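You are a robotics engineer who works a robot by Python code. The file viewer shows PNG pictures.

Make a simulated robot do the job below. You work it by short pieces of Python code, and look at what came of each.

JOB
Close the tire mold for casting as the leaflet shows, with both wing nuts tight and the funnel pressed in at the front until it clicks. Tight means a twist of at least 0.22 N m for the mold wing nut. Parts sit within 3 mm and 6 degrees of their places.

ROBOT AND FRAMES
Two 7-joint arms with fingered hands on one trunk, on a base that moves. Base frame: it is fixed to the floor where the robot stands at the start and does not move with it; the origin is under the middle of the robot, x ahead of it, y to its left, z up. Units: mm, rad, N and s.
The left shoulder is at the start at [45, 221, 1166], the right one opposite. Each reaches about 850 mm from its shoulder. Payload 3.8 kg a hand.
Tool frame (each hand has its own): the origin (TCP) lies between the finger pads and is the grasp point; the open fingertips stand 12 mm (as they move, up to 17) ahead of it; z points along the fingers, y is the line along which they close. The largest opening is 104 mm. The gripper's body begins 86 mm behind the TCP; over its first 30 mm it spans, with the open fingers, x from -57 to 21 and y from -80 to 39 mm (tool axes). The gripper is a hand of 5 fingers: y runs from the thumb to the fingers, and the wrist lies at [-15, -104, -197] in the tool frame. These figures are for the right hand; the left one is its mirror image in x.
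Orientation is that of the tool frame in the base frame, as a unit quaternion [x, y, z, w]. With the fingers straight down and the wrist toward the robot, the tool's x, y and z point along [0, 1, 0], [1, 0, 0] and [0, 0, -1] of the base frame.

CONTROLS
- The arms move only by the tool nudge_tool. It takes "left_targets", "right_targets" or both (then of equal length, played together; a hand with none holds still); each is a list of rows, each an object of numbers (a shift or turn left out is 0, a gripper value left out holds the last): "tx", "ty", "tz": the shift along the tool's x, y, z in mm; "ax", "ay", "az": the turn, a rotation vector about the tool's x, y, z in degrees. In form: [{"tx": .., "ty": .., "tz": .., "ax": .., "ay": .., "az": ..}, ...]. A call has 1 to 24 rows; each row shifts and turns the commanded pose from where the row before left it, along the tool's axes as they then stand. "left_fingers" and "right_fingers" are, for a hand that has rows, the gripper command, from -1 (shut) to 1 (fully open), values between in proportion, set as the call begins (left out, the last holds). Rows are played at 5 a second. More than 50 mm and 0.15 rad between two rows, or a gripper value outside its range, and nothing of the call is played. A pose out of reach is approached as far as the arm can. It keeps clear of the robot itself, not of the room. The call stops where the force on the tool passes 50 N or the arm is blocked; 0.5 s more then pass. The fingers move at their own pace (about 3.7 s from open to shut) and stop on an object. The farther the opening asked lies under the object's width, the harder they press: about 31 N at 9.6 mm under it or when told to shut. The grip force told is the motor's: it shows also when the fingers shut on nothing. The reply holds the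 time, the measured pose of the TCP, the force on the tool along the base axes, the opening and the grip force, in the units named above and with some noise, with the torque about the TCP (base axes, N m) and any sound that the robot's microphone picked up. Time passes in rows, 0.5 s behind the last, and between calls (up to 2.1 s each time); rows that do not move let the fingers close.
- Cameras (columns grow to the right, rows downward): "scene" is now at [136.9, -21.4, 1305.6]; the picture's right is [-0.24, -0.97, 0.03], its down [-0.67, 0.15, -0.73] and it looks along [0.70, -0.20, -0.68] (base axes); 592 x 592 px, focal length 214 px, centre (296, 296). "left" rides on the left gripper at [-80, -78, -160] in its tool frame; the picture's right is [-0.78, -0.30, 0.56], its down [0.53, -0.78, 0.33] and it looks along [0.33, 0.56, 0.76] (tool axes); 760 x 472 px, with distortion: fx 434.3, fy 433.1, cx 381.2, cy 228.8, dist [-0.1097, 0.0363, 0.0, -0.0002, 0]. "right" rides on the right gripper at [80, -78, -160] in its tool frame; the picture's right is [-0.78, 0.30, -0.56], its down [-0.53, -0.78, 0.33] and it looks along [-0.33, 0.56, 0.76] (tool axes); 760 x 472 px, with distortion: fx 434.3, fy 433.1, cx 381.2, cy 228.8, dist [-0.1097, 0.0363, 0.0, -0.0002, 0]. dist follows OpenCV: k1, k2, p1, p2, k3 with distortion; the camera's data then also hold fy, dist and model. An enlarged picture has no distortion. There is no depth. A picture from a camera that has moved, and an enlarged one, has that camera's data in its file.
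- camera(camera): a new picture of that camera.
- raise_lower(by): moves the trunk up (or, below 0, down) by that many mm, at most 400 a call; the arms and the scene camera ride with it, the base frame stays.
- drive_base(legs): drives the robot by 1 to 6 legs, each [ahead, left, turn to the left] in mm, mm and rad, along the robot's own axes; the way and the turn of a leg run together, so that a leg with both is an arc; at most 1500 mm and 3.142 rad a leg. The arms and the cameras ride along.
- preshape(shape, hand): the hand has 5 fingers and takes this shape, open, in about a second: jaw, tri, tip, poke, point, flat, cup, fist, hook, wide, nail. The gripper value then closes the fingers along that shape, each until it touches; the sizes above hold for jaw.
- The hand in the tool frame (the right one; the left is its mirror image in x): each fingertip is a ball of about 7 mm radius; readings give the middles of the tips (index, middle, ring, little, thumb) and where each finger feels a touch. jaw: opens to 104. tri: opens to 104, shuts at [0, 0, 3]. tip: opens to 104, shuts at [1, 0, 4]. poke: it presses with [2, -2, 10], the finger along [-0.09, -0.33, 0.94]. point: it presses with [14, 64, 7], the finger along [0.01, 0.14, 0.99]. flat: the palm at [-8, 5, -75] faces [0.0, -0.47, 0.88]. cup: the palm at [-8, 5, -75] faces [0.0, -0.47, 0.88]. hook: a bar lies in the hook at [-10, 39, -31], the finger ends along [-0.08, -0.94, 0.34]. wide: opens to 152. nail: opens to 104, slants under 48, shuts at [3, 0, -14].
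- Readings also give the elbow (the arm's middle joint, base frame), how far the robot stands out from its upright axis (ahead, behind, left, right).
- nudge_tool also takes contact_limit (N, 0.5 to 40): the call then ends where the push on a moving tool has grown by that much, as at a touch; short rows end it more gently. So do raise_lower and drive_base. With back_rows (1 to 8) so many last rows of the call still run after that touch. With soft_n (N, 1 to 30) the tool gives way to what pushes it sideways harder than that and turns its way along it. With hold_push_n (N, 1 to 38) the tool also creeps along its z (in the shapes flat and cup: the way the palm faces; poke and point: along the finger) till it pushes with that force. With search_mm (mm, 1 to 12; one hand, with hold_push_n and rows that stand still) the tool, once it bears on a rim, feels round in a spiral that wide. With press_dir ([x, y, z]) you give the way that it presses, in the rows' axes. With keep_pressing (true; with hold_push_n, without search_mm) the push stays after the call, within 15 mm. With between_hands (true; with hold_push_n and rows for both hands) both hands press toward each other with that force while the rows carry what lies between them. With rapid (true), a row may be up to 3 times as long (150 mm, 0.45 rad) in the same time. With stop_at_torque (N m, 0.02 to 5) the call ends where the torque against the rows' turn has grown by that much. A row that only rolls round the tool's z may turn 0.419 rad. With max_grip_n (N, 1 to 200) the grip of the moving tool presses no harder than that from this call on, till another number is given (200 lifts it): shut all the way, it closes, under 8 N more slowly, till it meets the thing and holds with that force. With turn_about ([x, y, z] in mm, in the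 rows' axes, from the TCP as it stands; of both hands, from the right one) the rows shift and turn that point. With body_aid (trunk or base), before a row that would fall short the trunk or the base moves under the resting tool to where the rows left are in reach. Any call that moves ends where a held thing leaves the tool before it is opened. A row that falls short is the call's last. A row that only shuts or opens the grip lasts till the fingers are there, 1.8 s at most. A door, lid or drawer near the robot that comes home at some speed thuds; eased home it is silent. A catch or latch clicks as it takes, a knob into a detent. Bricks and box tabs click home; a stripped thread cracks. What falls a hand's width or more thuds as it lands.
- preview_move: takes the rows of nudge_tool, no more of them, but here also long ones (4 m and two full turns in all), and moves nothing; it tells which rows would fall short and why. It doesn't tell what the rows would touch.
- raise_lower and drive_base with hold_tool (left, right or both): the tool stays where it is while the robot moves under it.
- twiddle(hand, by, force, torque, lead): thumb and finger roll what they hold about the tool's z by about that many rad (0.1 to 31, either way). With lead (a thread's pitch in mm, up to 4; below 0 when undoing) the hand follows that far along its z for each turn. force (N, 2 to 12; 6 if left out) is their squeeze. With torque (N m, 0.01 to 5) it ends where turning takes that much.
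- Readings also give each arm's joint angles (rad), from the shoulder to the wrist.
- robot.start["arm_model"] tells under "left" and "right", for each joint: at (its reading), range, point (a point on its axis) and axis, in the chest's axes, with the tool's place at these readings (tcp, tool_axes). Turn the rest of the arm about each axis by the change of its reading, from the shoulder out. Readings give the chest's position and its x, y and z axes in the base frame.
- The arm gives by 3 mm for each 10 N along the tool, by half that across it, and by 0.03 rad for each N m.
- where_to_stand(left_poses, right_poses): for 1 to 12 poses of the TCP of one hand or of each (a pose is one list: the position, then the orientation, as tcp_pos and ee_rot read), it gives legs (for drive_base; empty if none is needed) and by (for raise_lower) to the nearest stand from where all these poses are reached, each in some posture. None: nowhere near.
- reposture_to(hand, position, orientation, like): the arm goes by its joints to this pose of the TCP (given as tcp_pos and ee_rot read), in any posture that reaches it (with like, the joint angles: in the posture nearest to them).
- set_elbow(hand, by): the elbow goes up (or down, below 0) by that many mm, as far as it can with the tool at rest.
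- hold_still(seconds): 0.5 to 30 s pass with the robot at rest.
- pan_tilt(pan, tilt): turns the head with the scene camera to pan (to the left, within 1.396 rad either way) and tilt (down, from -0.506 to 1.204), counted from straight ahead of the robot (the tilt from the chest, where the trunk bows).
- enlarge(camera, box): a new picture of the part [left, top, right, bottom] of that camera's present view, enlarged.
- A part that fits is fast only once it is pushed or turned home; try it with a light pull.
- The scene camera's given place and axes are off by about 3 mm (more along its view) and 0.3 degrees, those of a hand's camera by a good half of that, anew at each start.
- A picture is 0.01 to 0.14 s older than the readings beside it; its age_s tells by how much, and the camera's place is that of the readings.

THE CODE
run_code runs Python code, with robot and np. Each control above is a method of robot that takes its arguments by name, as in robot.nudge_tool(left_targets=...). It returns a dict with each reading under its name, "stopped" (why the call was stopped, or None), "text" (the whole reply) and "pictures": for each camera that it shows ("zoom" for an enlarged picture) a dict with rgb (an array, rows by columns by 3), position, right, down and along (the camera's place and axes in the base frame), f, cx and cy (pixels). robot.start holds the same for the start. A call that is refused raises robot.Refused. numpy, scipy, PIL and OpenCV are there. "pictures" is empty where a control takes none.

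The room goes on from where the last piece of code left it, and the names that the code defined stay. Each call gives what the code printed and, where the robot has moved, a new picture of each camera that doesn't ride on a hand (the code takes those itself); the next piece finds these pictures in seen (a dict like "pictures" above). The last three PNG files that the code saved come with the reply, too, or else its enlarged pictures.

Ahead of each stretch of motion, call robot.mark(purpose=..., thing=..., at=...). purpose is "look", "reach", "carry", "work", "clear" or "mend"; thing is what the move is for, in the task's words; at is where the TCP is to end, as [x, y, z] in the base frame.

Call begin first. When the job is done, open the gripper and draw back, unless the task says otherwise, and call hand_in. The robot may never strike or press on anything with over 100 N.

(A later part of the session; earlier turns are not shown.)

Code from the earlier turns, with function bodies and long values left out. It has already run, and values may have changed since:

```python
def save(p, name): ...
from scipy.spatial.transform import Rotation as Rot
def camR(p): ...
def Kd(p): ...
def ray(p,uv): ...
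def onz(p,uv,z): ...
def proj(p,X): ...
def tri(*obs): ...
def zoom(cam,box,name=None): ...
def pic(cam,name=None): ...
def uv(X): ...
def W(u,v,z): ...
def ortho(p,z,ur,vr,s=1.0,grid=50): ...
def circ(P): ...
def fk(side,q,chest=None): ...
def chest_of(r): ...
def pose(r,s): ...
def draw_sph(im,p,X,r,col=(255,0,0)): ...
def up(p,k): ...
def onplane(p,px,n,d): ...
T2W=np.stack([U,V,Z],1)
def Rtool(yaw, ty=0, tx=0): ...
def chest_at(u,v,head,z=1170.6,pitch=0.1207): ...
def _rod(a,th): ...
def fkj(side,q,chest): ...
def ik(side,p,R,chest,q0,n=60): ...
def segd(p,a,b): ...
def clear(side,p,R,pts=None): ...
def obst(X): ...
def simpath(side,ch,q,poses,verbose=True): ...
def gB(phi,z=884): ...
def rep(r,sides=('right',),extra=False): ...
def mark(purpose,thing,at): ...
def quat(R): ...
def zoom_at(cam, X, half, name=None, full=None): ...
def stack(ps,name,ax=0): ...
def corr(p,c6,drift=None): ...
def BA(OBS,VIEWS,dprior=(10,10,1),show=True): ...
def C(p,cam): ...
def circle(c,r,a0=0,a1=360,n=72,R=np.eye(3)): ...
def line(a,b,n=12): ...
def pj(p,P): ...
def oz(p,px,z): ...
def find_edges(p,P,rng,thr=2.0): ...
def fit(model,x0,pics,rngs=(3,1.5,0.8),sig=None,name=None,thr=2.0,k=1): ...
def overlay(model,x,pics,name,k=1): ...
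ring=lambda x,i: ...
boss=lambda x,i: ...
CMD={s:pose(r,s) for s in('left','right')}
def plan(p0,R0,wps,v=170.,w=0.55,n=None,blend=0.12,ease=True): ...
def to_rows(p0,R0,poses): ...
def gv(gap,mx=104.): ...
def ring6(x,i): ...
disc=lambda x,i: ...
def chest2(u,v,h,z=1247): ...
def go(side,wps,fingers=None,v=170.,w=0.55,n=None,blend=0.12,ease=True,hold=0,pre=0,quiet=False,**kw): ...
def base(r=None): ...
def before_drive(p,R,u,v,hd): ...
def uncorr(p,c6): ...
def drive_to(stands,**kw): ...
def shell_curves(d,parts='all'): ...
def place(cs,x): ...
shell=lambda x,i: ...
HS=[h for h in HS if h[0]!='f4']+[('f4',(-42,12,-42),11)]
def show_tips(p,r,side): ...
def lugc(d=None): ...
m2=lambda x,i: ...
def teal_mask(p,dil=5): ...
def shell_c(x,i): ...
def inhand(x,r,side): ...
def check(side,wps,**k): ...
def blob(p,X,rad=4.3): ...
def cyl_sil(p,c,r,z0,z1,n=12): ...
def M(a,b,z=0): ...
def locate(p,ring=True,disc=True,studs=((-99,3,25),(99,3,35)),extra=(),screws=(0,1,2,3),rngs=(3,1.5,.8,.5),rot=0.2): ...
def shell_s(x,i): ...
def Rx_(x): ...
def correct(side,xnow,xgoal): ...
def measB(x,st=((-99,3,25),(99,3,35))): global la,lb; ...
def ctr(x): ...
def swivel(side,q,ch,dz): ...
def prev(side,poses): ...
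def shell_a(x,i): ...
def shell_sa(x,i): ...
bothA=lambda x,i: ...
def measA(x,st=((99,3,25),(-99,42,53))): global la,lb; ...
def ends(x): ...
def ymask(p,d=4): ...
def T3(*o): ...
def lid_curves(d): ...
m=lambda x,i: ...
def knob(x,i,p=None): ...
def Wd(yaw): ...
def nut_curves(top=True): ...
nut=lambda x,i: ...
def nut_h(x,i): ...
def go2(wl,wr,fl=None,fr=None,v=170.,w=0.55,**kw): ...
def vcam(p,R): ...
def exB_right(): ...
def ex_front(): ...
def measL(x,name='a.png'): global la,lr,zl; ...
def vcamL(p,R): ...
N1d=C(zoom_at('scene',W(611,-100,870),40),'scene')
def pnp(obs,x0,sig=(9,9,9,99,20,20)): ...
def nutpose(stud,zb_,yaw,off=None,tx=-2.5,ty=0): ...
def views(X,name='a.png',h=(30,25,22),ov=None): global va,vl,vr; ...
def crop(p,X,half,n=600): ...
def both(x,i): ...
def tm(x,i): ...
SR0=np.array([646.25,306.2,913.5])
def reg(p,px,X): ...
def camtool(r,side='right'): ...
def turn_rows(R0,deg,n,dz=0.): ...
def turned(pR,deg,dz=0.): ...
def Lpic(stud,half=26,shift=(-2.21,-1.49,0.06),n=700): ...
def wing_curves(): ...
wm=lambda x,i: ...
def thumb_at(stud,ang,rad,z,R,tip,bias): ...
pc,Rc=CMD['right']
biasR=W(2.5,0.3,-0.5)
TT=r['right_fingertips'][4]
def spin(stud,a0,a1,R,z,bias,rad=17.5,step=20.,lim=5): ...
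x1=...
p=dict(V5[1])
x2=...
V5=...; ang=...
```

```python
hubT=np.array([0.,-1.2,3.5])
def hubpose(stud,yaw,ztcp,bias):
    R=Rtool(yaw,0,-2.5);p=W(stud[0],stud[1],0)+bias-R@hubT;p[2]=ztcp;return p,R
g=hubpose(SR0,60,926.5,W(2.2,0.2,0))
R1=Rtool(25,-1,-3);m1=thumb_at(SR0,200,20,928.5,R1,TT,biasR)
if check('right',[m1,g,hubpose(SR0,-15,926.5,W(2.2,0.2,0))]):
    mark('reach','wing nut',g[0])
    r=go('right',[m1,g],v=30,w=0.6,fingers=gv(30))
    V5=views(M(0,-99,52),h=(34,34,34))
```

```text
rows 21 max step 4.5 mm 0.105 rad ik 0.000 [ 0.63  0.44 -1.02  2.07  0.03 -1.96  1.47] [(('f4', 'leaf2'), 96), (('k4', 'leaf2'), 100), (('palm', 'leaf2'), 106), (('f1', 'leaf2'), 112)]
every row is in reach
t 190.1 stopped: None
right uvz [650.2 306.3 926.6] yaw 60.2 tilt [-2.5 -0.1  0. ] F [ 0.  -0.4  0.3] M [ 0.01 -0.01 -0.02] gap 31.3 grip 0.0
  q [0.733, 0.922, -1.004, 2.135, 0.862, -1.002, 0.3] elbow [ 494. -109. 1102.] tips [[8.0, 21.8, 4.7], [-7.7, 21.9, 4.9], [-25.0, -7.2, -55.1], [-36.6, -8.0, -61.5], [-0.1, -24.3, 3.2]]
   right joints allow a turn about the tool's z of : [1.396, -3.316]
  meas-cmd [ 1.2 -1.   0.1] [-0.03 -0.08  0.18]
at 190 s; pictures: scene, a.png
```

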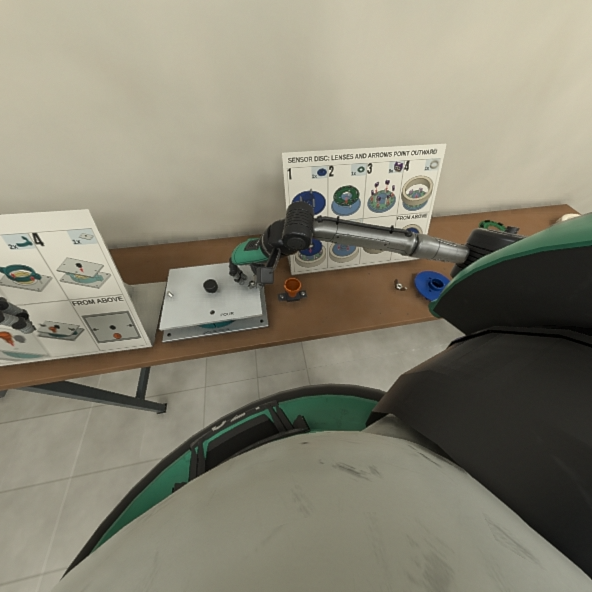

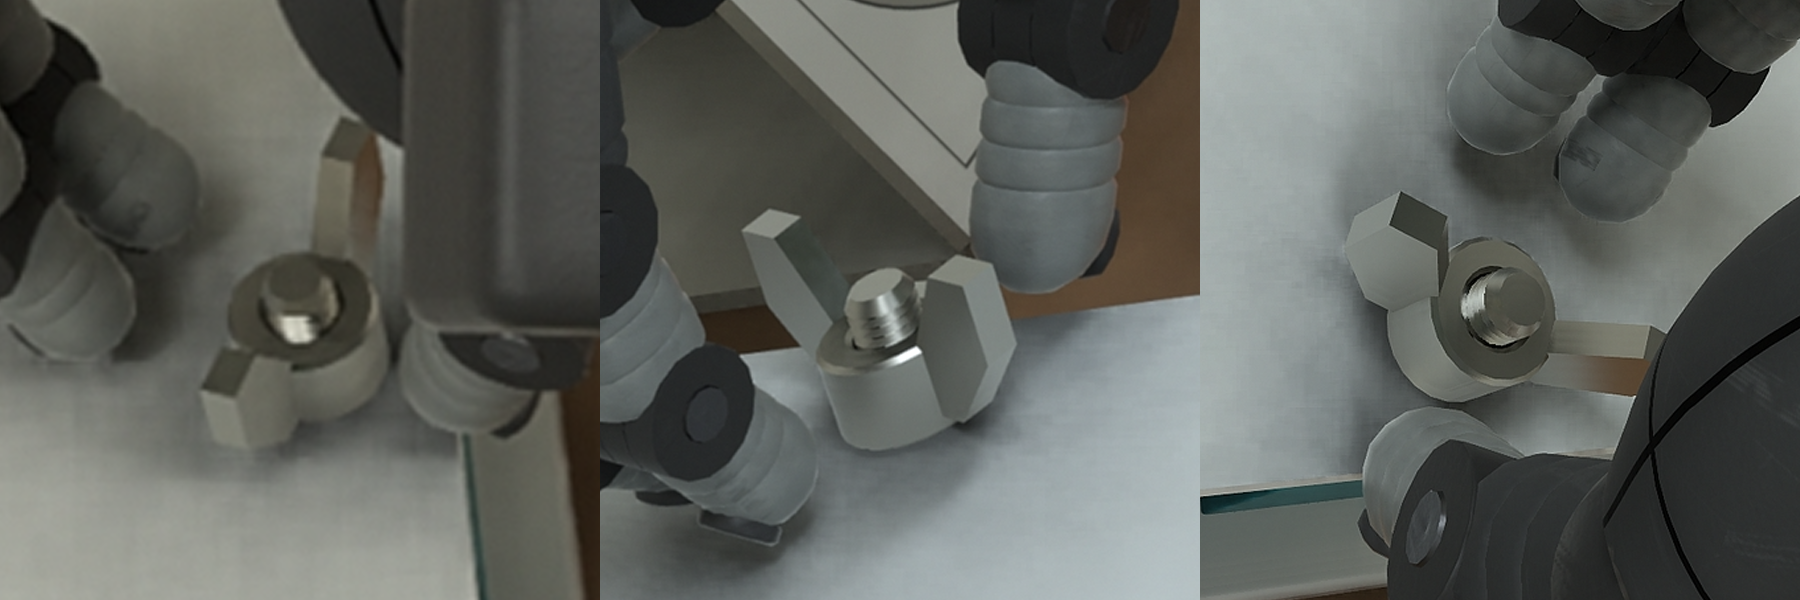

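```python
mark('work','wing nut',g[0])
r=go('right',[],fingers=-1,hold=5,max_grip_n=28)
print(r['right_moment'])
def twist(deg,n,tq):
    p0,R0=CMD['right']
    r=robot.nudge_tool(right_targets=turn_rows(R0,deg,n),turn_about=[float(x) for x in hubT],stop_at_torque=tq)
    Rm=pose(r,'right')[1];a=np.degrees(Rot.from_matrix(Rm@R0.T).as_rotvec()[2]) if r['stopped'] else -deg
    R1=Rot.from_euler('z',a,degrees=True).as_matrix()@R0;CMD['right']=(p0+R0@hubT-R1@hubT,R1);rep(r);print('turned',a);return r
if r['right_gripper_force']>15 and np.linalg.norm(r['right_ft_force'])<12:
    r=twist(66,22,0.32)
V5=views(M(0,-99,52),h=(34,34,34))
```

```text
t 192.8 stopped: None
right uvz [648.1 305.8 926.6] yaw 60.1 tilt [-2.5  0.  -0. ] F [-2.5  0.7 -0.2] M [-0.01  0.02 -0.02] gap 7.3 grip 19.3
  q [0.733, 0.922, -1.002, 2.135, 0.859, -1.004, 0.304] elbow [ 494. -109. 1102.] tips [[9.8, 6.1, 4.2], [-8.6, 7.7, 3.3], [-24.7, -6.2, -64.5], [-36.6, -6.2, -70.4], [1.3, -15.1, 1.6]]
   left_mean force : [0.02, -0.01, 0.03]
   right_mean force : [-0.26, 0.6, -0.02]
   right_touch : [[6.1, 3.8, 4.0], [-5.4, 3.9, 3.7], None, None, [-0.8, -9.7, 2.7]]
   right joints allow a turn about the tool's z of : [1.396, -3.316]
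  meas-cmd [-0.8 -1.5  0.1] [-0.01  0.04  0.08]
[-0.01, 0.02, -0.02]
t 198.4 stopped: None
right uvz [648.5 309.8 930.2] yaw -5.3 tilt [-2.6  0.3 -0. ] F [-1.1  7.4  8.4] M [0.03 0.1  0.25] gap 6.0 grip 27.9
  q [0.63, 0.517, -1.014, 2.135, 0.089, -1.841, 1.368] elbow [ 490.  -13. 1031.] tips [[7.0, 0.9, 0.7], [-9.6, 10.8, 4.9], [-25.0, -4.7, -64.3], [-37.3, -6.1, -71.1], [-2.8, -7.0, -0.6]]
   right_touch : [[3.3, 0.9, 8.5], [-12.0, 6.9, 4.8], None, None, [-2.5, -6.0, 5.0]]
   right joints allow a turn about the tool's z of : [0.175, -4.538]
turned -66
at 198 s; pictures: scene, a.png
```

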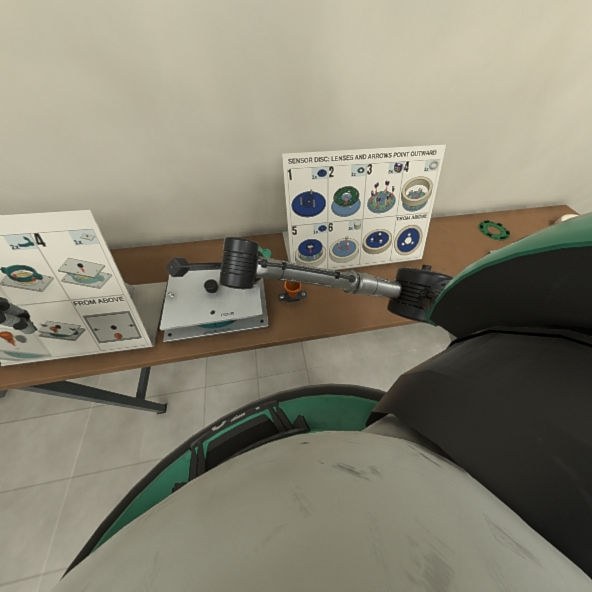

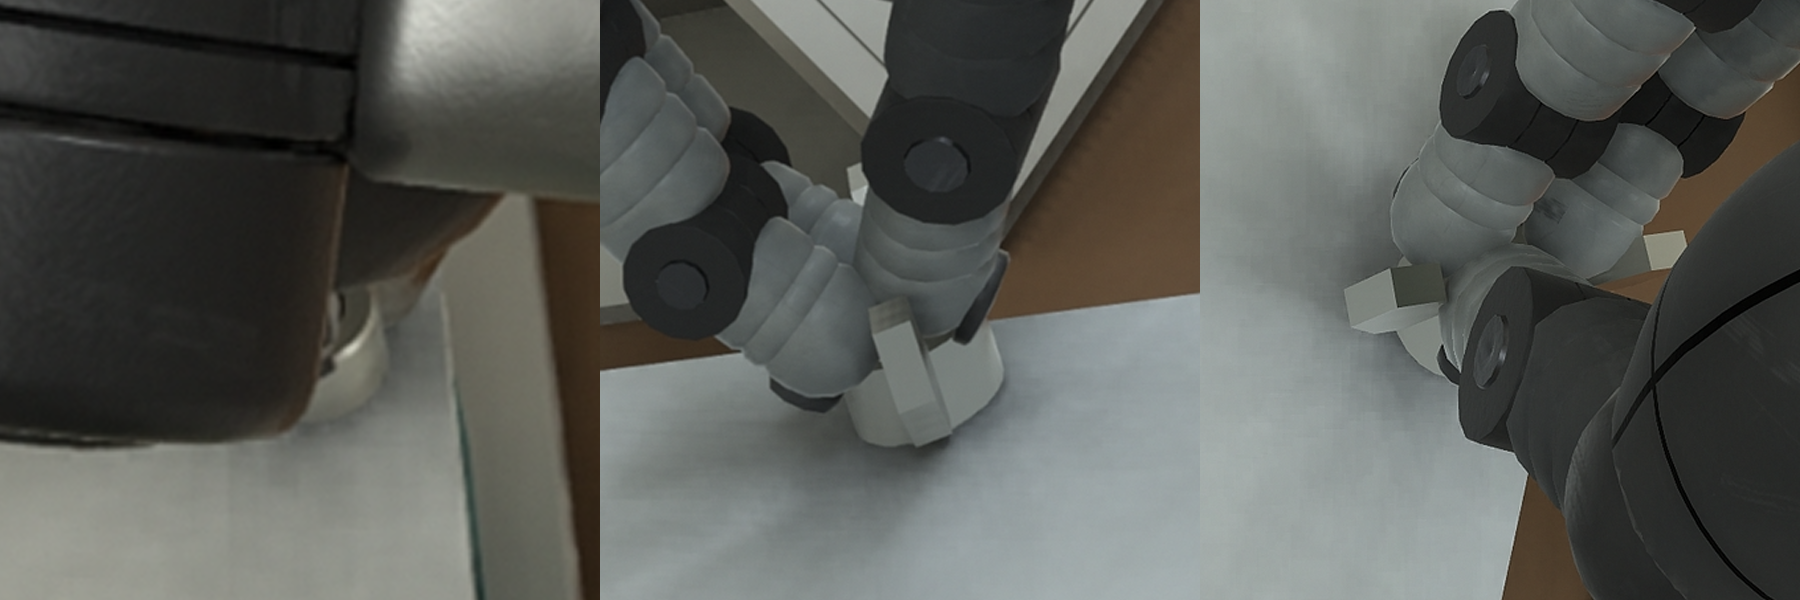

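```python
p0,R0=CMD['right'];Rp=Rtool(12,0,-2.5);biasR=W(2.3,0.3,-0.5)
w1=(p0+np.array([0,0,5.]),R0,10)
w2=thumb_at(SR0,172,19,928.5,Rtool(3,0,-2.5),TT,biasR);w3=thumb_at(SR0,153,17.2,927.5,Rp,TT,biasR)
print(uv(w2[0]-p0),uv(w3[0]-p0))
mark('work','wing nut',w3[0])
r=go('right',[w1],fingers=gv(46),max_grip_n=200,hold=3)
r=go('right',[w2,w3],v=25)
V5=views(M(0,-99,52),h=(34,34,34))
```

```text
[11.36  4.18  5.76] [14.26 14.2   4.76]
t 202.0 stopped: None
right uvz [648.7 306.3 930.6] yaw -5.9 tilt [-2.3 -0.1  0. ] F [-0.8  0.2 -0.2] M [-0.03  0.01  0.01] gap 47.4 grip 0.0
  q [0.628, 0.513, -1.007, 2.136, 0.091, -1.859, 1.367] elbow [ 492.  -12. 1034.] tips [[9.5, 30.3, 3.4], [-8.7, 30.6, 2.8], [-24.8, -6.9, -55.8], [-35.9, -7.7, -61.7], [0.4, -31.3, 3.1]]
   left_mean force : [-0.03, 0.16, -0.1]
   right_mean force : [-0.19, -0.13, -0.15]
   right joints allow a turn about the tool's z of : [0.175, -4.538]
  meas-cmd [-0.8  0.  -0.9] [-0.05  0.19  0.13]
t 203.6 stopped: None
right uvz [663.2 321.  930.3] yaw 12.1 tilt [-2.2  0.1 -0. ] F [ 1.  -0.9 -0.6] M [-0.    0.01  0.  ] gap 47.5 grip 0.1
  q [0.654, 0.597, -0.988, 2.129, 0.229, -1.606, 1.127] elbow [ 498.  -33. 1044.] tips [[9.5, 30.3, 3.4], [-8.7, 30.6, 2.8], [-24.8, -6.9, -55.8], [-35.9, -7.7, -61.7], [0.0, -32.3, 3.0]]
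   right_touch : [None, None, None, None, [1.8, -24.9, 2.7]]
   right joints allow a turn about the tool's z of : [0.524, -4.189]
  meas-cmd [-0.5  0.5 -1. ] [0.07 0.34 0.09]
at 204 s; pictures: scene, a.png
```

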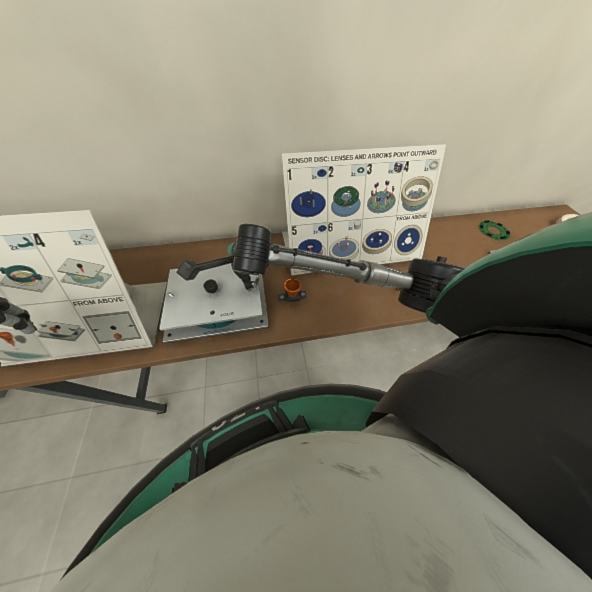

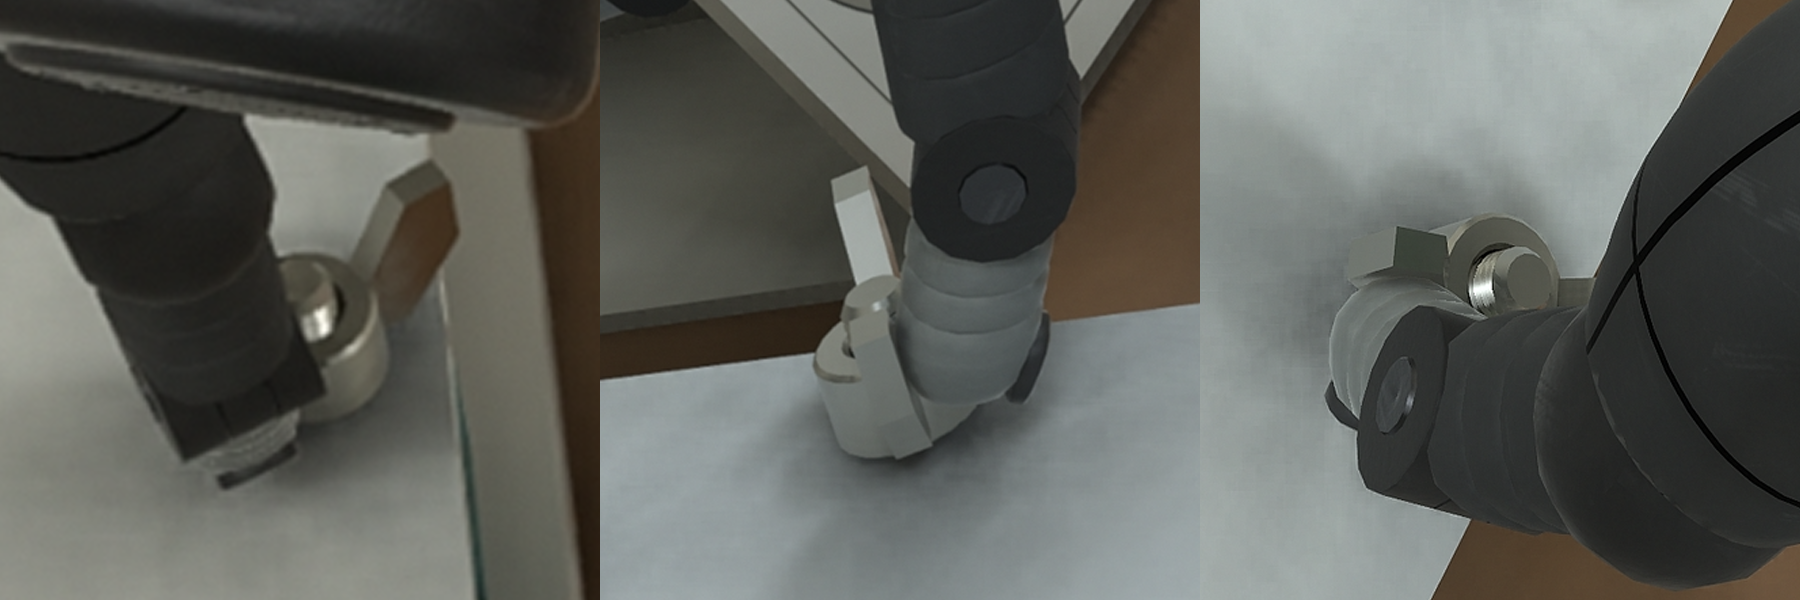

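```python
def studtorque(r,stud,bias):
    F=np.array(r.get('right_mean force',r['right_ft_force']));Mm=np.array(r['right_moment']);t,R=pose(r,'right');c=W(stud[0],stud[1],927)+bias
    t1=(Mm+np.cross((t-c)/1000,F))[2];tc=r['right_touch'][4] if 'right_touch' in r else None
    t2=np.cross((t+R@np.array(tc)-c)/1000,F)[2] if tc else None
    print('F',uv(F).round(1),'torque by moment %.3f'%t1,'by touch point',t2,'touch rel',uv(t+R@np.array(tc)-c).round(1) if tc else None);return t1
def push(dirdeg,d,lim,v=6):
    p0,R0=CMD['right'];a=np.radians(dirdeg);return go('right',[(p0+W(d*np.cos(a),d*np.sin(a),0),R0)],v=v,ease=False,contact_limit=lim)
r=push(14,14,17);studtorque(r,SR0,biasR)
V5=views(M(0,-99,52),h=(34,34,34))
```

```text
t 206.5 stopped: None
right uvz [671.3 322.4 930.4] yaw 12.3 tilt [-1.8  0.2 -0. ] F [-12.5  -4.8   1.4] M [-0.01  0.09  0.04] gap 50.6 grip 0.0
  q [0.667, 0.585, -0.977, 2.091, 0.246, -1.588, 1.107] elbow [ 500.  -27. 1045.] tips [[9.5, 30.3, 3.4], [-8.7, 30.6, 2.8], [-24.8, -6.9, -55.8], [-35.9, -7.7, -61.7], [-0.7, -37.1, 2.4]]
   right_touch : [None, None, None, None, [0.0, -31.6, 2.8]]
   right joints allow a turn about the tool's z of : [0.698, -4.014]
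  meas-cmd [-6.  -1.4 -0.9] [0.05 0.75 0.33]
F [-12.5  -4.8   1.4] torque by moment 0.130 by touch point 0.1535522322184765 touch rel [-8.   9.2  0.1]
at 207 s; pictures: scene, a.png
```

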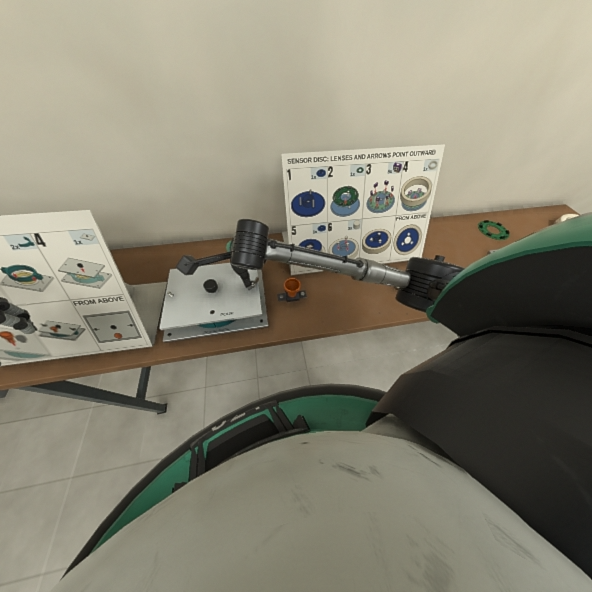

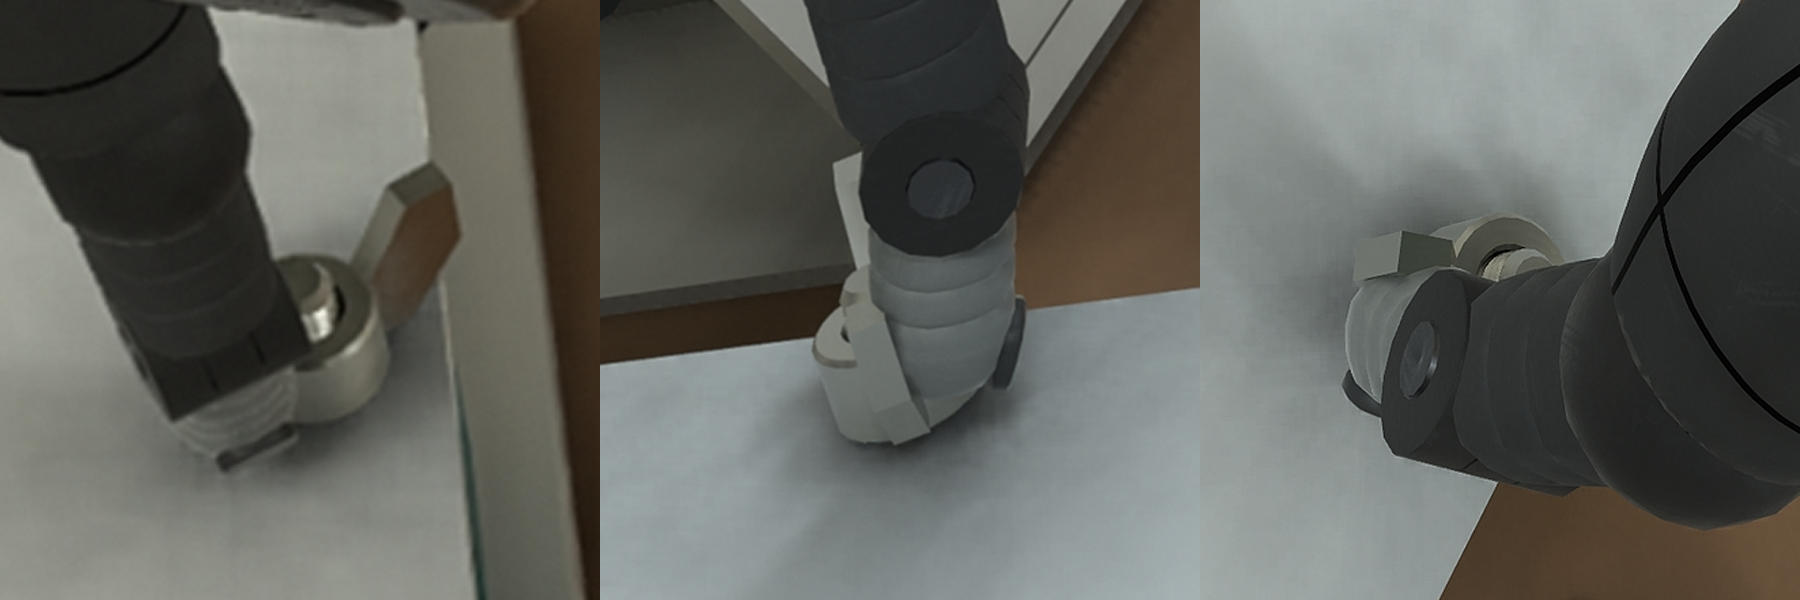

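```python
r=push(42,13,12);r=rep(robot.hold_still(seconds=0.5));studtorque(r,SR0,biasR)
V5=views(M(0,-99,52),h=(34,34,34))
```

```text
t 208.9 stopped: stopped in row 10 (right hand): the force on the tool changed by as much as was asked; the commanded pose now lies on the row's line, as far along as the tool got
right uvz [668.9 323.6 929.1] yaw 13.1 tilt [-1.  -0.3  0. ] F [-19.   -9.9   3. ] M [-0.07  0.16  0.16] gap 43.9 grip 0.0
  q [0.67, 0.571, -0.979, 2.077, 0.258, -1.595, 1.091] elbow [ 502.  -26. 1044.] tips [[9.5, 30.3, 3.4], [-8.7, 30.6, 2.8], [-24.8, -6.9, -55.8], [-35.9, -7.7, -61.7], [-0.9, -32.8, 1.4]]
   right_touch : [None, None, None, None, [-0.9, -28.2, 2.9]]
   right joints allow a turn about the tool's z of : [0.698, -4.014]
   stopped in row 10 (right hand) : the force on the tool changed by as much as was asked; the commanded pose now lies on the row's line, as far along as the tool got
  meas-cmd [-8.4 -0.3 -2.2] [-0.63  1.42  1.05]
t 209.4 stopped: None
right uvz [669.3 323.5 929.3] yaw 13.1 tilt [-1.  -0.3  0. ] F [-16.6 -10.4   3.2] M [-0.07  0.14  0.14] gap 44.6 grip 0.1
  q [0.672, 0.571, -0.977, 2.077, 0.258, -1.595, 1.089] elbow [ 502.  -26. 1044.] tips [[9.5, 30.3, 3.4], [-8.7, 30.6, 2.8], [-24.8, -6.9, -55.8], [-35.9, -7.7, -61.7], [-1.0, -32.6, 3.0]]
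   left_mean force : [0.05, 0.28, -0.09]
   right_mean force : [-19.27, -6.01, 3.12]
   right_touch : [None, None, None, None, [-0.9, -27.4, 2.5]]
F [-17.1 -10.8   3.1] torque by moment 0.207 by touch point 0.23190241328909955 touch rel [-5.7 10.  -0.2]
at 209 s; pictures: scene, a.png
```

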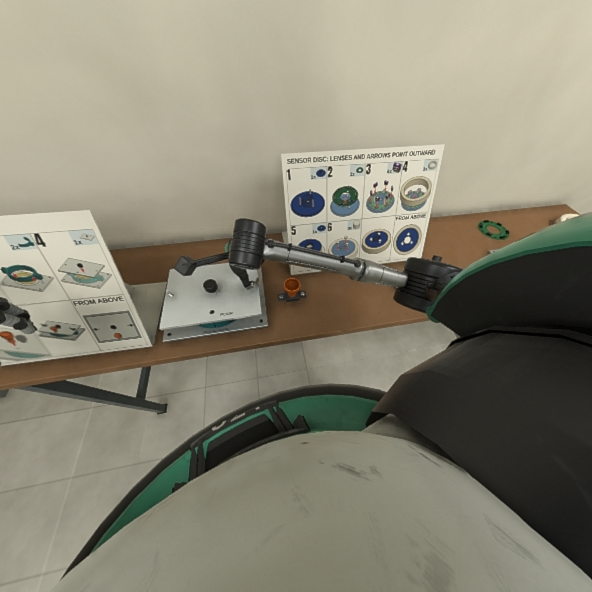

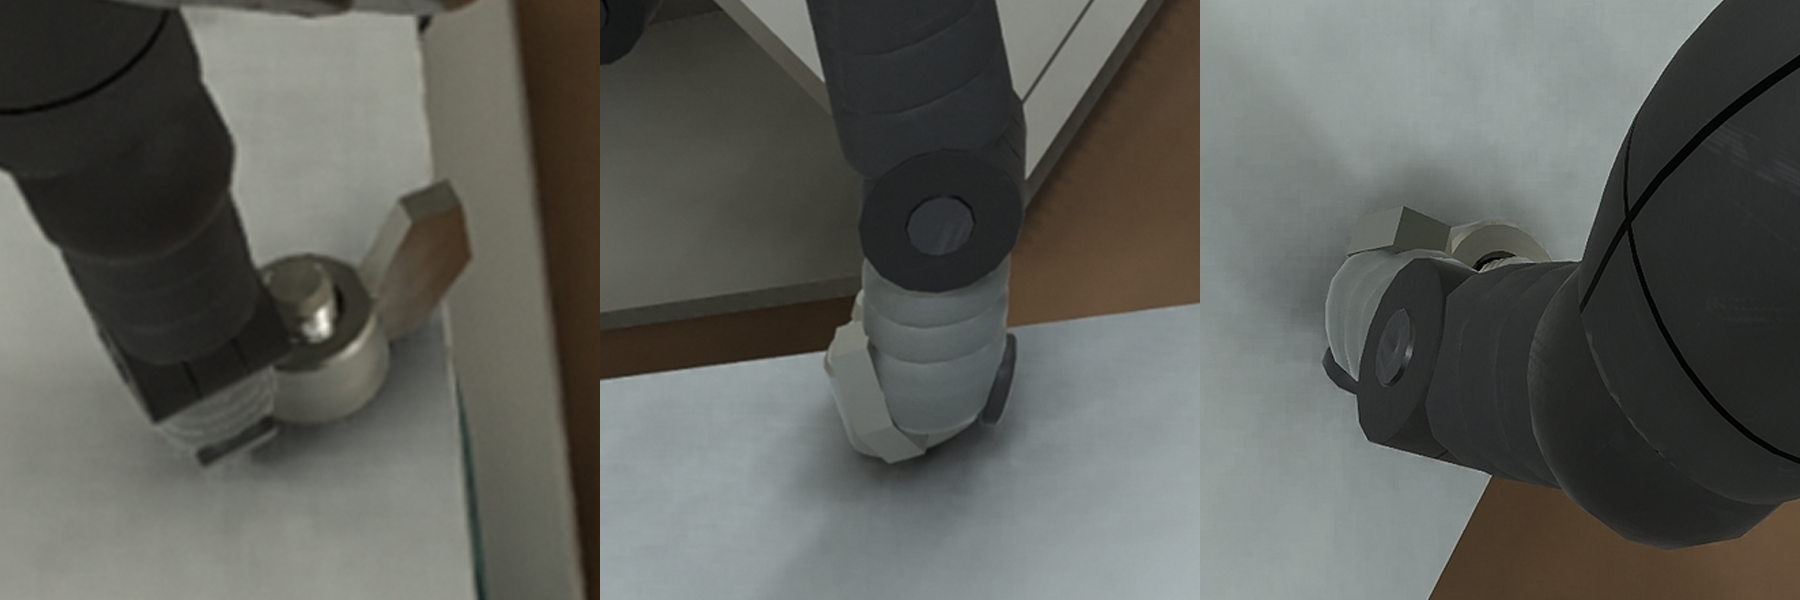

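```python
Q=[reg(V5[0],(296,283),[*SR0[:2],930.5]),V5[1],V5[2]]
def regN(p,obs,yaw):
    ds=[]
    for P,px in obs:
        X=place([np.array([P],float)],[*SR0,yaw,0,0])[0][0];o,v=ray(p,px);Xb=W(*X);ds.append((Xb-o)-v*((Xb-o)@v))
    q=dict(p);q['position']=p['position']+np.mean(ds,0);print(np.round(ds,1).tolist());return q
yw=109.5
Q[0]=regN(V5[0],[((-20,-2,19.7),(447,179)),((-20,2,19.7),(459,206)),((-14,2,19.7),(414,221)),((0,0,10.5),(303,310))],yw)
Q[1]=regN(V5[1],[((20,-2,19.7),(233,355)),((20,2,19.7),(268,348)),((20,-2,10.6),(259,432)),((12,-2,1),(291,463))],yw)
Q[2]=regN(V5[2],[((20,-2,19.7),(203,207)),((20,2,19.7),(193,246)),((14,-2,19.7),(250,226))],yw)
def tb(x,i):
    p=Q[i];Rc_=T2W.T@np.stack([p['right'],p['down'],p['along']],1);c=place([np.array([x],float)],[*SR0,yw,0,0])[0][0]
    return [circle(c,6.6,R=Rc_,n=36)]+place(wing_curves(),[*SR0,yw,0,0])
overlay(tb,[14.5,7.5,13],Q,'a.png')
```

```text
reg [0.87 0.14 0.69]
[[-0.0, 0.0, -0.0], [0.1, -0.3, 0.1], [-0.2, 0.3, -0.2], [0.2, 0.0, 0.2]]
[[-1.3, -0.8, 0.6], [-1.5, -1.0, 0.9], [-1.2, -1.1, 1.2], [-1.2, -1.0, 1.0]]
[[-1.4, 0.7, -0.8], [-1.2, 0.7, -0.7], [-1.3, 0.7, -0.8]]
at 209 s; pictures: a.png
```

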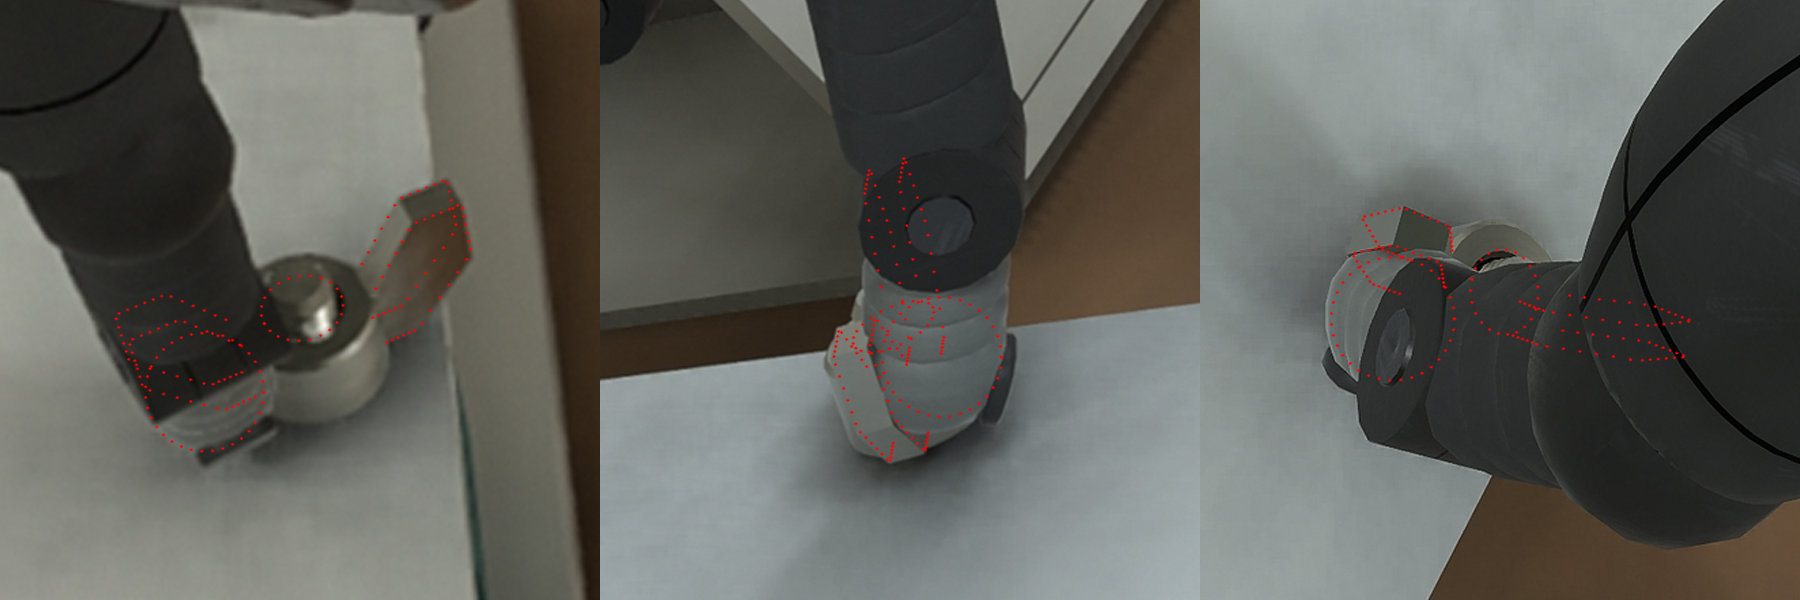

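```python
r=push(14,6,9);studtorque(r,SR0,biasR)
V5=views(M(0,-99,52),h=(34,34,34))
```

```text
t 210.9 stopped: None
right uvz [673.8 326.2 929.7] yaw 13.1 tilt [-0.7 -0.2  0. ] F [-20.6 -10.9   4.4] M [-0.11  0.22  0.23] gap 49.9 grip 0.0
  q [0.679, 0.567, -0.972, 2.059, 0.271, -1.587, 1.079] elbow [ 504.  -22. 1045.] tips [[9.5, 30.3, 3.4], [-8.7, 30.6, 2.8], [-24.8, -6.9, -55.8], [-35.9, -7.7, -61.7], [0.0, -36.8, 2.8]]
   right_touch : [None, None, None, None, [0.3, -31.9, 2.6]]
   right joints allow a turn about the tool's z of : [0.698, -4.014]
  meas-cmd [-9.3  0.9 -1.6] [-0.61  1.67  1.05]
F [-20.6 -10.9   4.4] torque by moment 0.360 by touch point 0.3269043942090546 touch rel [-5.8 12.8  0.2]
at 211 s; pictures: scene, a.png
```

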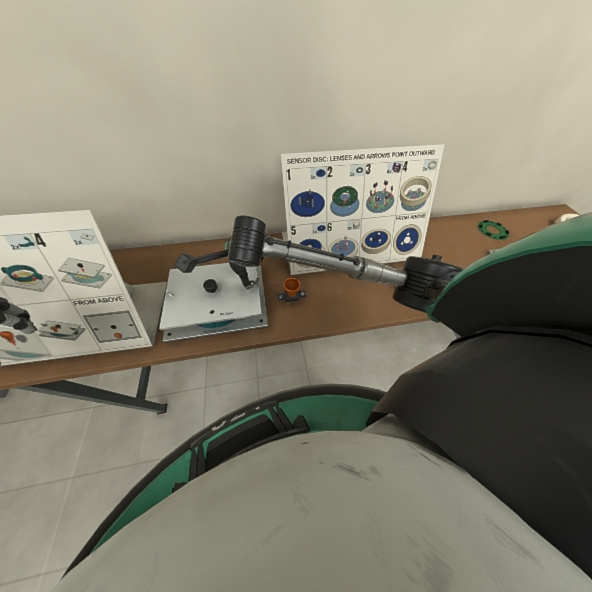

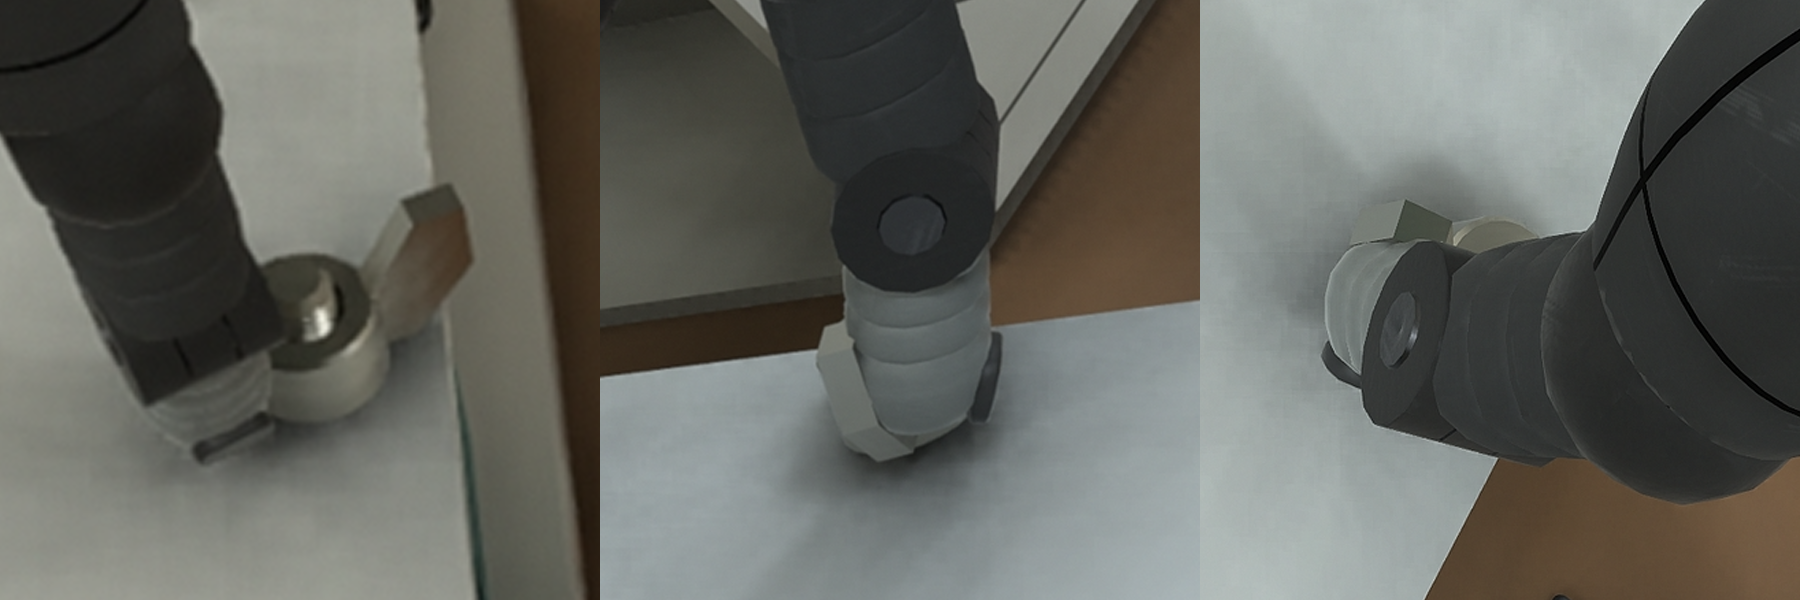

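```python
z=zoom('scene',[0,170,230,400]);stack([z],'a.png',1)
```

```text
at 211 s; pictures: a.png
```

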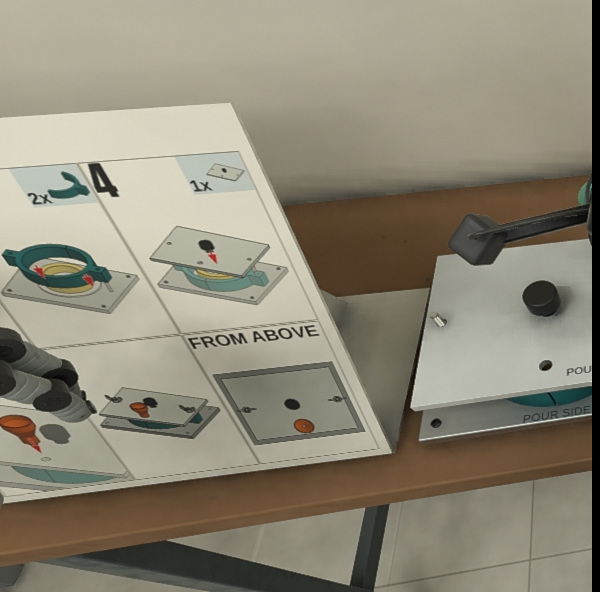

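```python
print(HS)
zs=C(z,'scene');pl=C(pic('left'),'left');pr=C(pic('right'),'right')
stack([pl,pr],'a.png',1)
print(oz(zs,(391,453),864),oz(zs,(231,103),1130),oz(zs,(441,323),913.5))
```

```text
[('wrist', (-15, -104, -197), 45), ('fl', (-15, -70, -153), 38), ('fl2', (-15, -45, -120), 40), ('palm', (-17, -10, -95), 42), ('k1', (10, 24, -75), 14), ('k4', (-45, 22, -78), 14), ('cam', (86, -88, -174), 26), ('br', (45, -75, -160), 14), ('th', (0, -50, -70), 22), ('f1', (8, 40, -30), 11), ('f4', (-42, 12, -42), 11)]
[542.11 557.06 864.  ] [ 685.32  546.34 1130.  ] [646.31 504.92 913.5 ]
at 211 s; pictures: a.png
```

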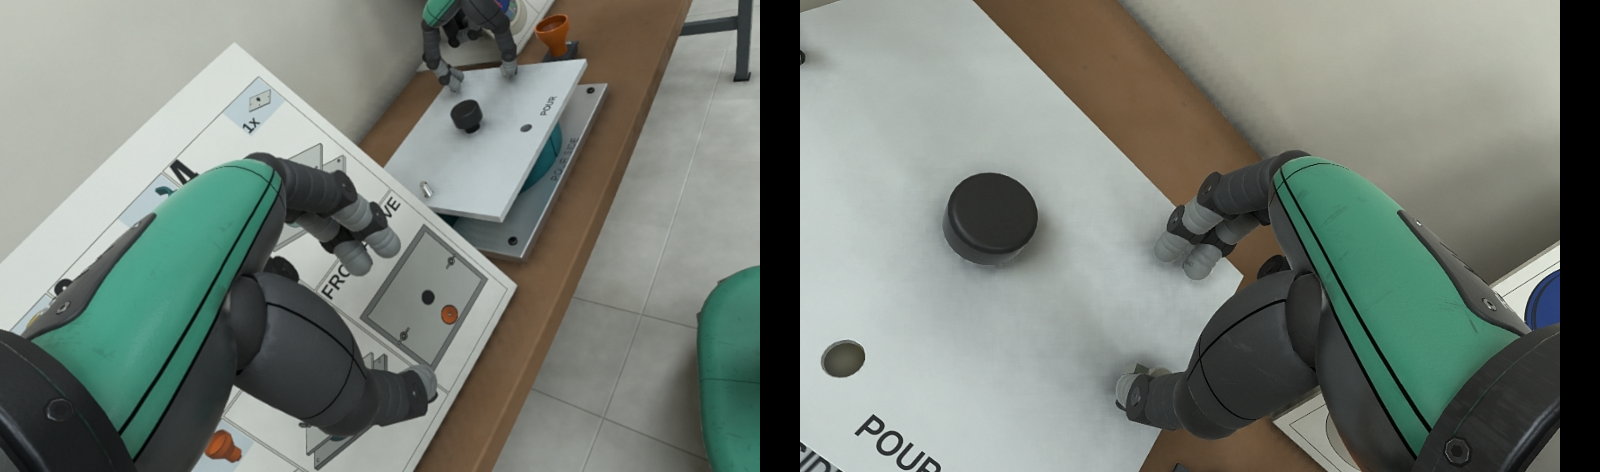

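```python
E0,e0=T3((zs,(391,453)),(pl,(516,287)));E1,e1=T3((zs,(231,103)),(pl,(235,42)));print(E0,e0,E1,e1,T3((zs,(436,316)),(pl,(422,184))))
SL0=np.array([645.55,504.2,913.5])
def edged(X):
    d=E1-E0;s=np.clip((X-E0)@d/(d@d),0,1);P=E0+s*d;dv=max(P[1]-X[1],0);return np.hypot(np.hypot(X[0]-P[0],X[2]-P[2]),dv)
def handS(gap):
    f=gap/2+7
    return [s for s in HS if s[0] not in('f1','th')]+[('it',(9,f,4),8),('mt',(-9,f,4),8),('i2',(9,f+14,-10),10),('i3',(9,24+gap*0.42,-36),11),('m3',(-10,26+gap*0.42,-36),11),('i4',(10,26+gap*0.2,-56),12),('tt',(0,-f,3),8),('t2',(0,-f-4,-16),10),('th',(2,-40,-60),20)]
def edgeclear(p,R,gap): return sorted((round(edged(uv(p+R@np.array(c)))-rr,1),n) for n,c,rr in handS(gap))[:2]
for yaw in(135,120,105,90,75,60,45,30,15,0,-10):
    R=Rtool(yaw,0,-2.5);out=[yaw,edgeclear(*hubpose(SL0,yaw,930,W(0,0,0)),10)]
    for gap in(36,):
        out.append(min(edgeclear(*thumb_at(SL0,a,16,928,R,(0,-gap/2-8,3),W(0,0,0)),gap)[0] for a in range(0,360,20)))
    print(out)
```

```text
[541.85 556.05 866.06] [0.64, 0.64] [ 691.6   551.01 1125.03] [0.99, 0.99] (array([647.33, 504.45, 926.  ]), [1.21, 1.21])
[135, [(np.float64(12.1), 'palm'), (np.float64(19.9), 'k4')], (np.float64(-26.4), 'palm')]
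[120, [(np.float64(16.9), 'palm'), (np.float64(21.0), 'i4')], (np.float64(-22.9), 'palm')]
[105, [(np.float64(17.3), 'k1'), (np.float64(18.2), 'i4')], (np.float64(-18.3), 'palm')]
[90, [(np.float64(15.4), 'k1'), (np.float64(18.6), 'i4')], (np.float64(-13.4), 'k1')]
[75, [(np.float64(16.1), 'k1'), (np.float64(22.0), 'i4')], (np.float64(-8.2), 'palm')]
[60, [(np.float64(19.1), 'k1'), (np.float64(27.3), 'i4')], (np.float64(-3.2), 'palm')]
[45, [(np.float64(23.7), 'k1'), (np.float64(29.1), 'palm')], (np.float64(1.3), 'palm')]
[30, [(np.float64(28.4), 'palm'), (np.float64(29.2), 'k1')], (np.float64(5.4), 'palm')]
[15, [(np.float64(26.6), 'palm'), (np.float64(34.9), 'k1')], (np.float64(8.5), 'palm')]
[0, [(np.float64(23.8), 'palm'), (np.float64(28.1), 'th')], (np.float64(10.7), 'palm')]
[-10, [(np.float64(20.9), 'th'), (np.float64(21.3), 'palm')], (np.float64(8.7), 'fl2')]
at 211 s; pictures: none, as the robot has not moved
```

```python
N1=np.array([611,-100,861.]);p0,R0=CMD['right']
back=(p0+W(-20,-6,1),R0,40);upw=(back[0]+W(-5,0,55),Rtool(20,0,-2.5),120)
def npick(yaw,z): return W(N1[0],N1[1],z),Rtool(yaw,0,0)
for yaw in (112,100):
    mid=(W(630,100,1000),Rtool(70))
    print(check('right',[back,upw,mid,npick(yaw,950),npick(yaw,873)]))
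zn=C(zoom_at('scene',W(*N1),70),'scene')
overlay(nut,[*N1,22,0,0],[crop(zn,N1,70),crop(N1d,N1,70)],'a.png')
```

```text
rows 23 max step 32.8 mm 0.109 rad ik 0.001 [ 0.52  1.66 -1.07  1.59  2.34 -1.21 -2.08] [(('f4', 'leaf2'), 65), (('palm', 'leaf2'), 71), (('fl2', 'leaf2'), 75), (('k4', 'leaf2'), 95)]
every row is in reach
True
rows 23 max step 32.9 mm 0.107 rad ik 0.001 [ 0.57  1.72 -1.17  1.64  2.44 -1.06 -1.99] [(('f4', 'leaf2'), 60), (('palm', 'leaf2'), 72), (('k4', 'leaf2'), 73), (('f1', 'leaf2'), 107)]
every row is in reach
True
at 211 s; pictures: scene, a.png
```

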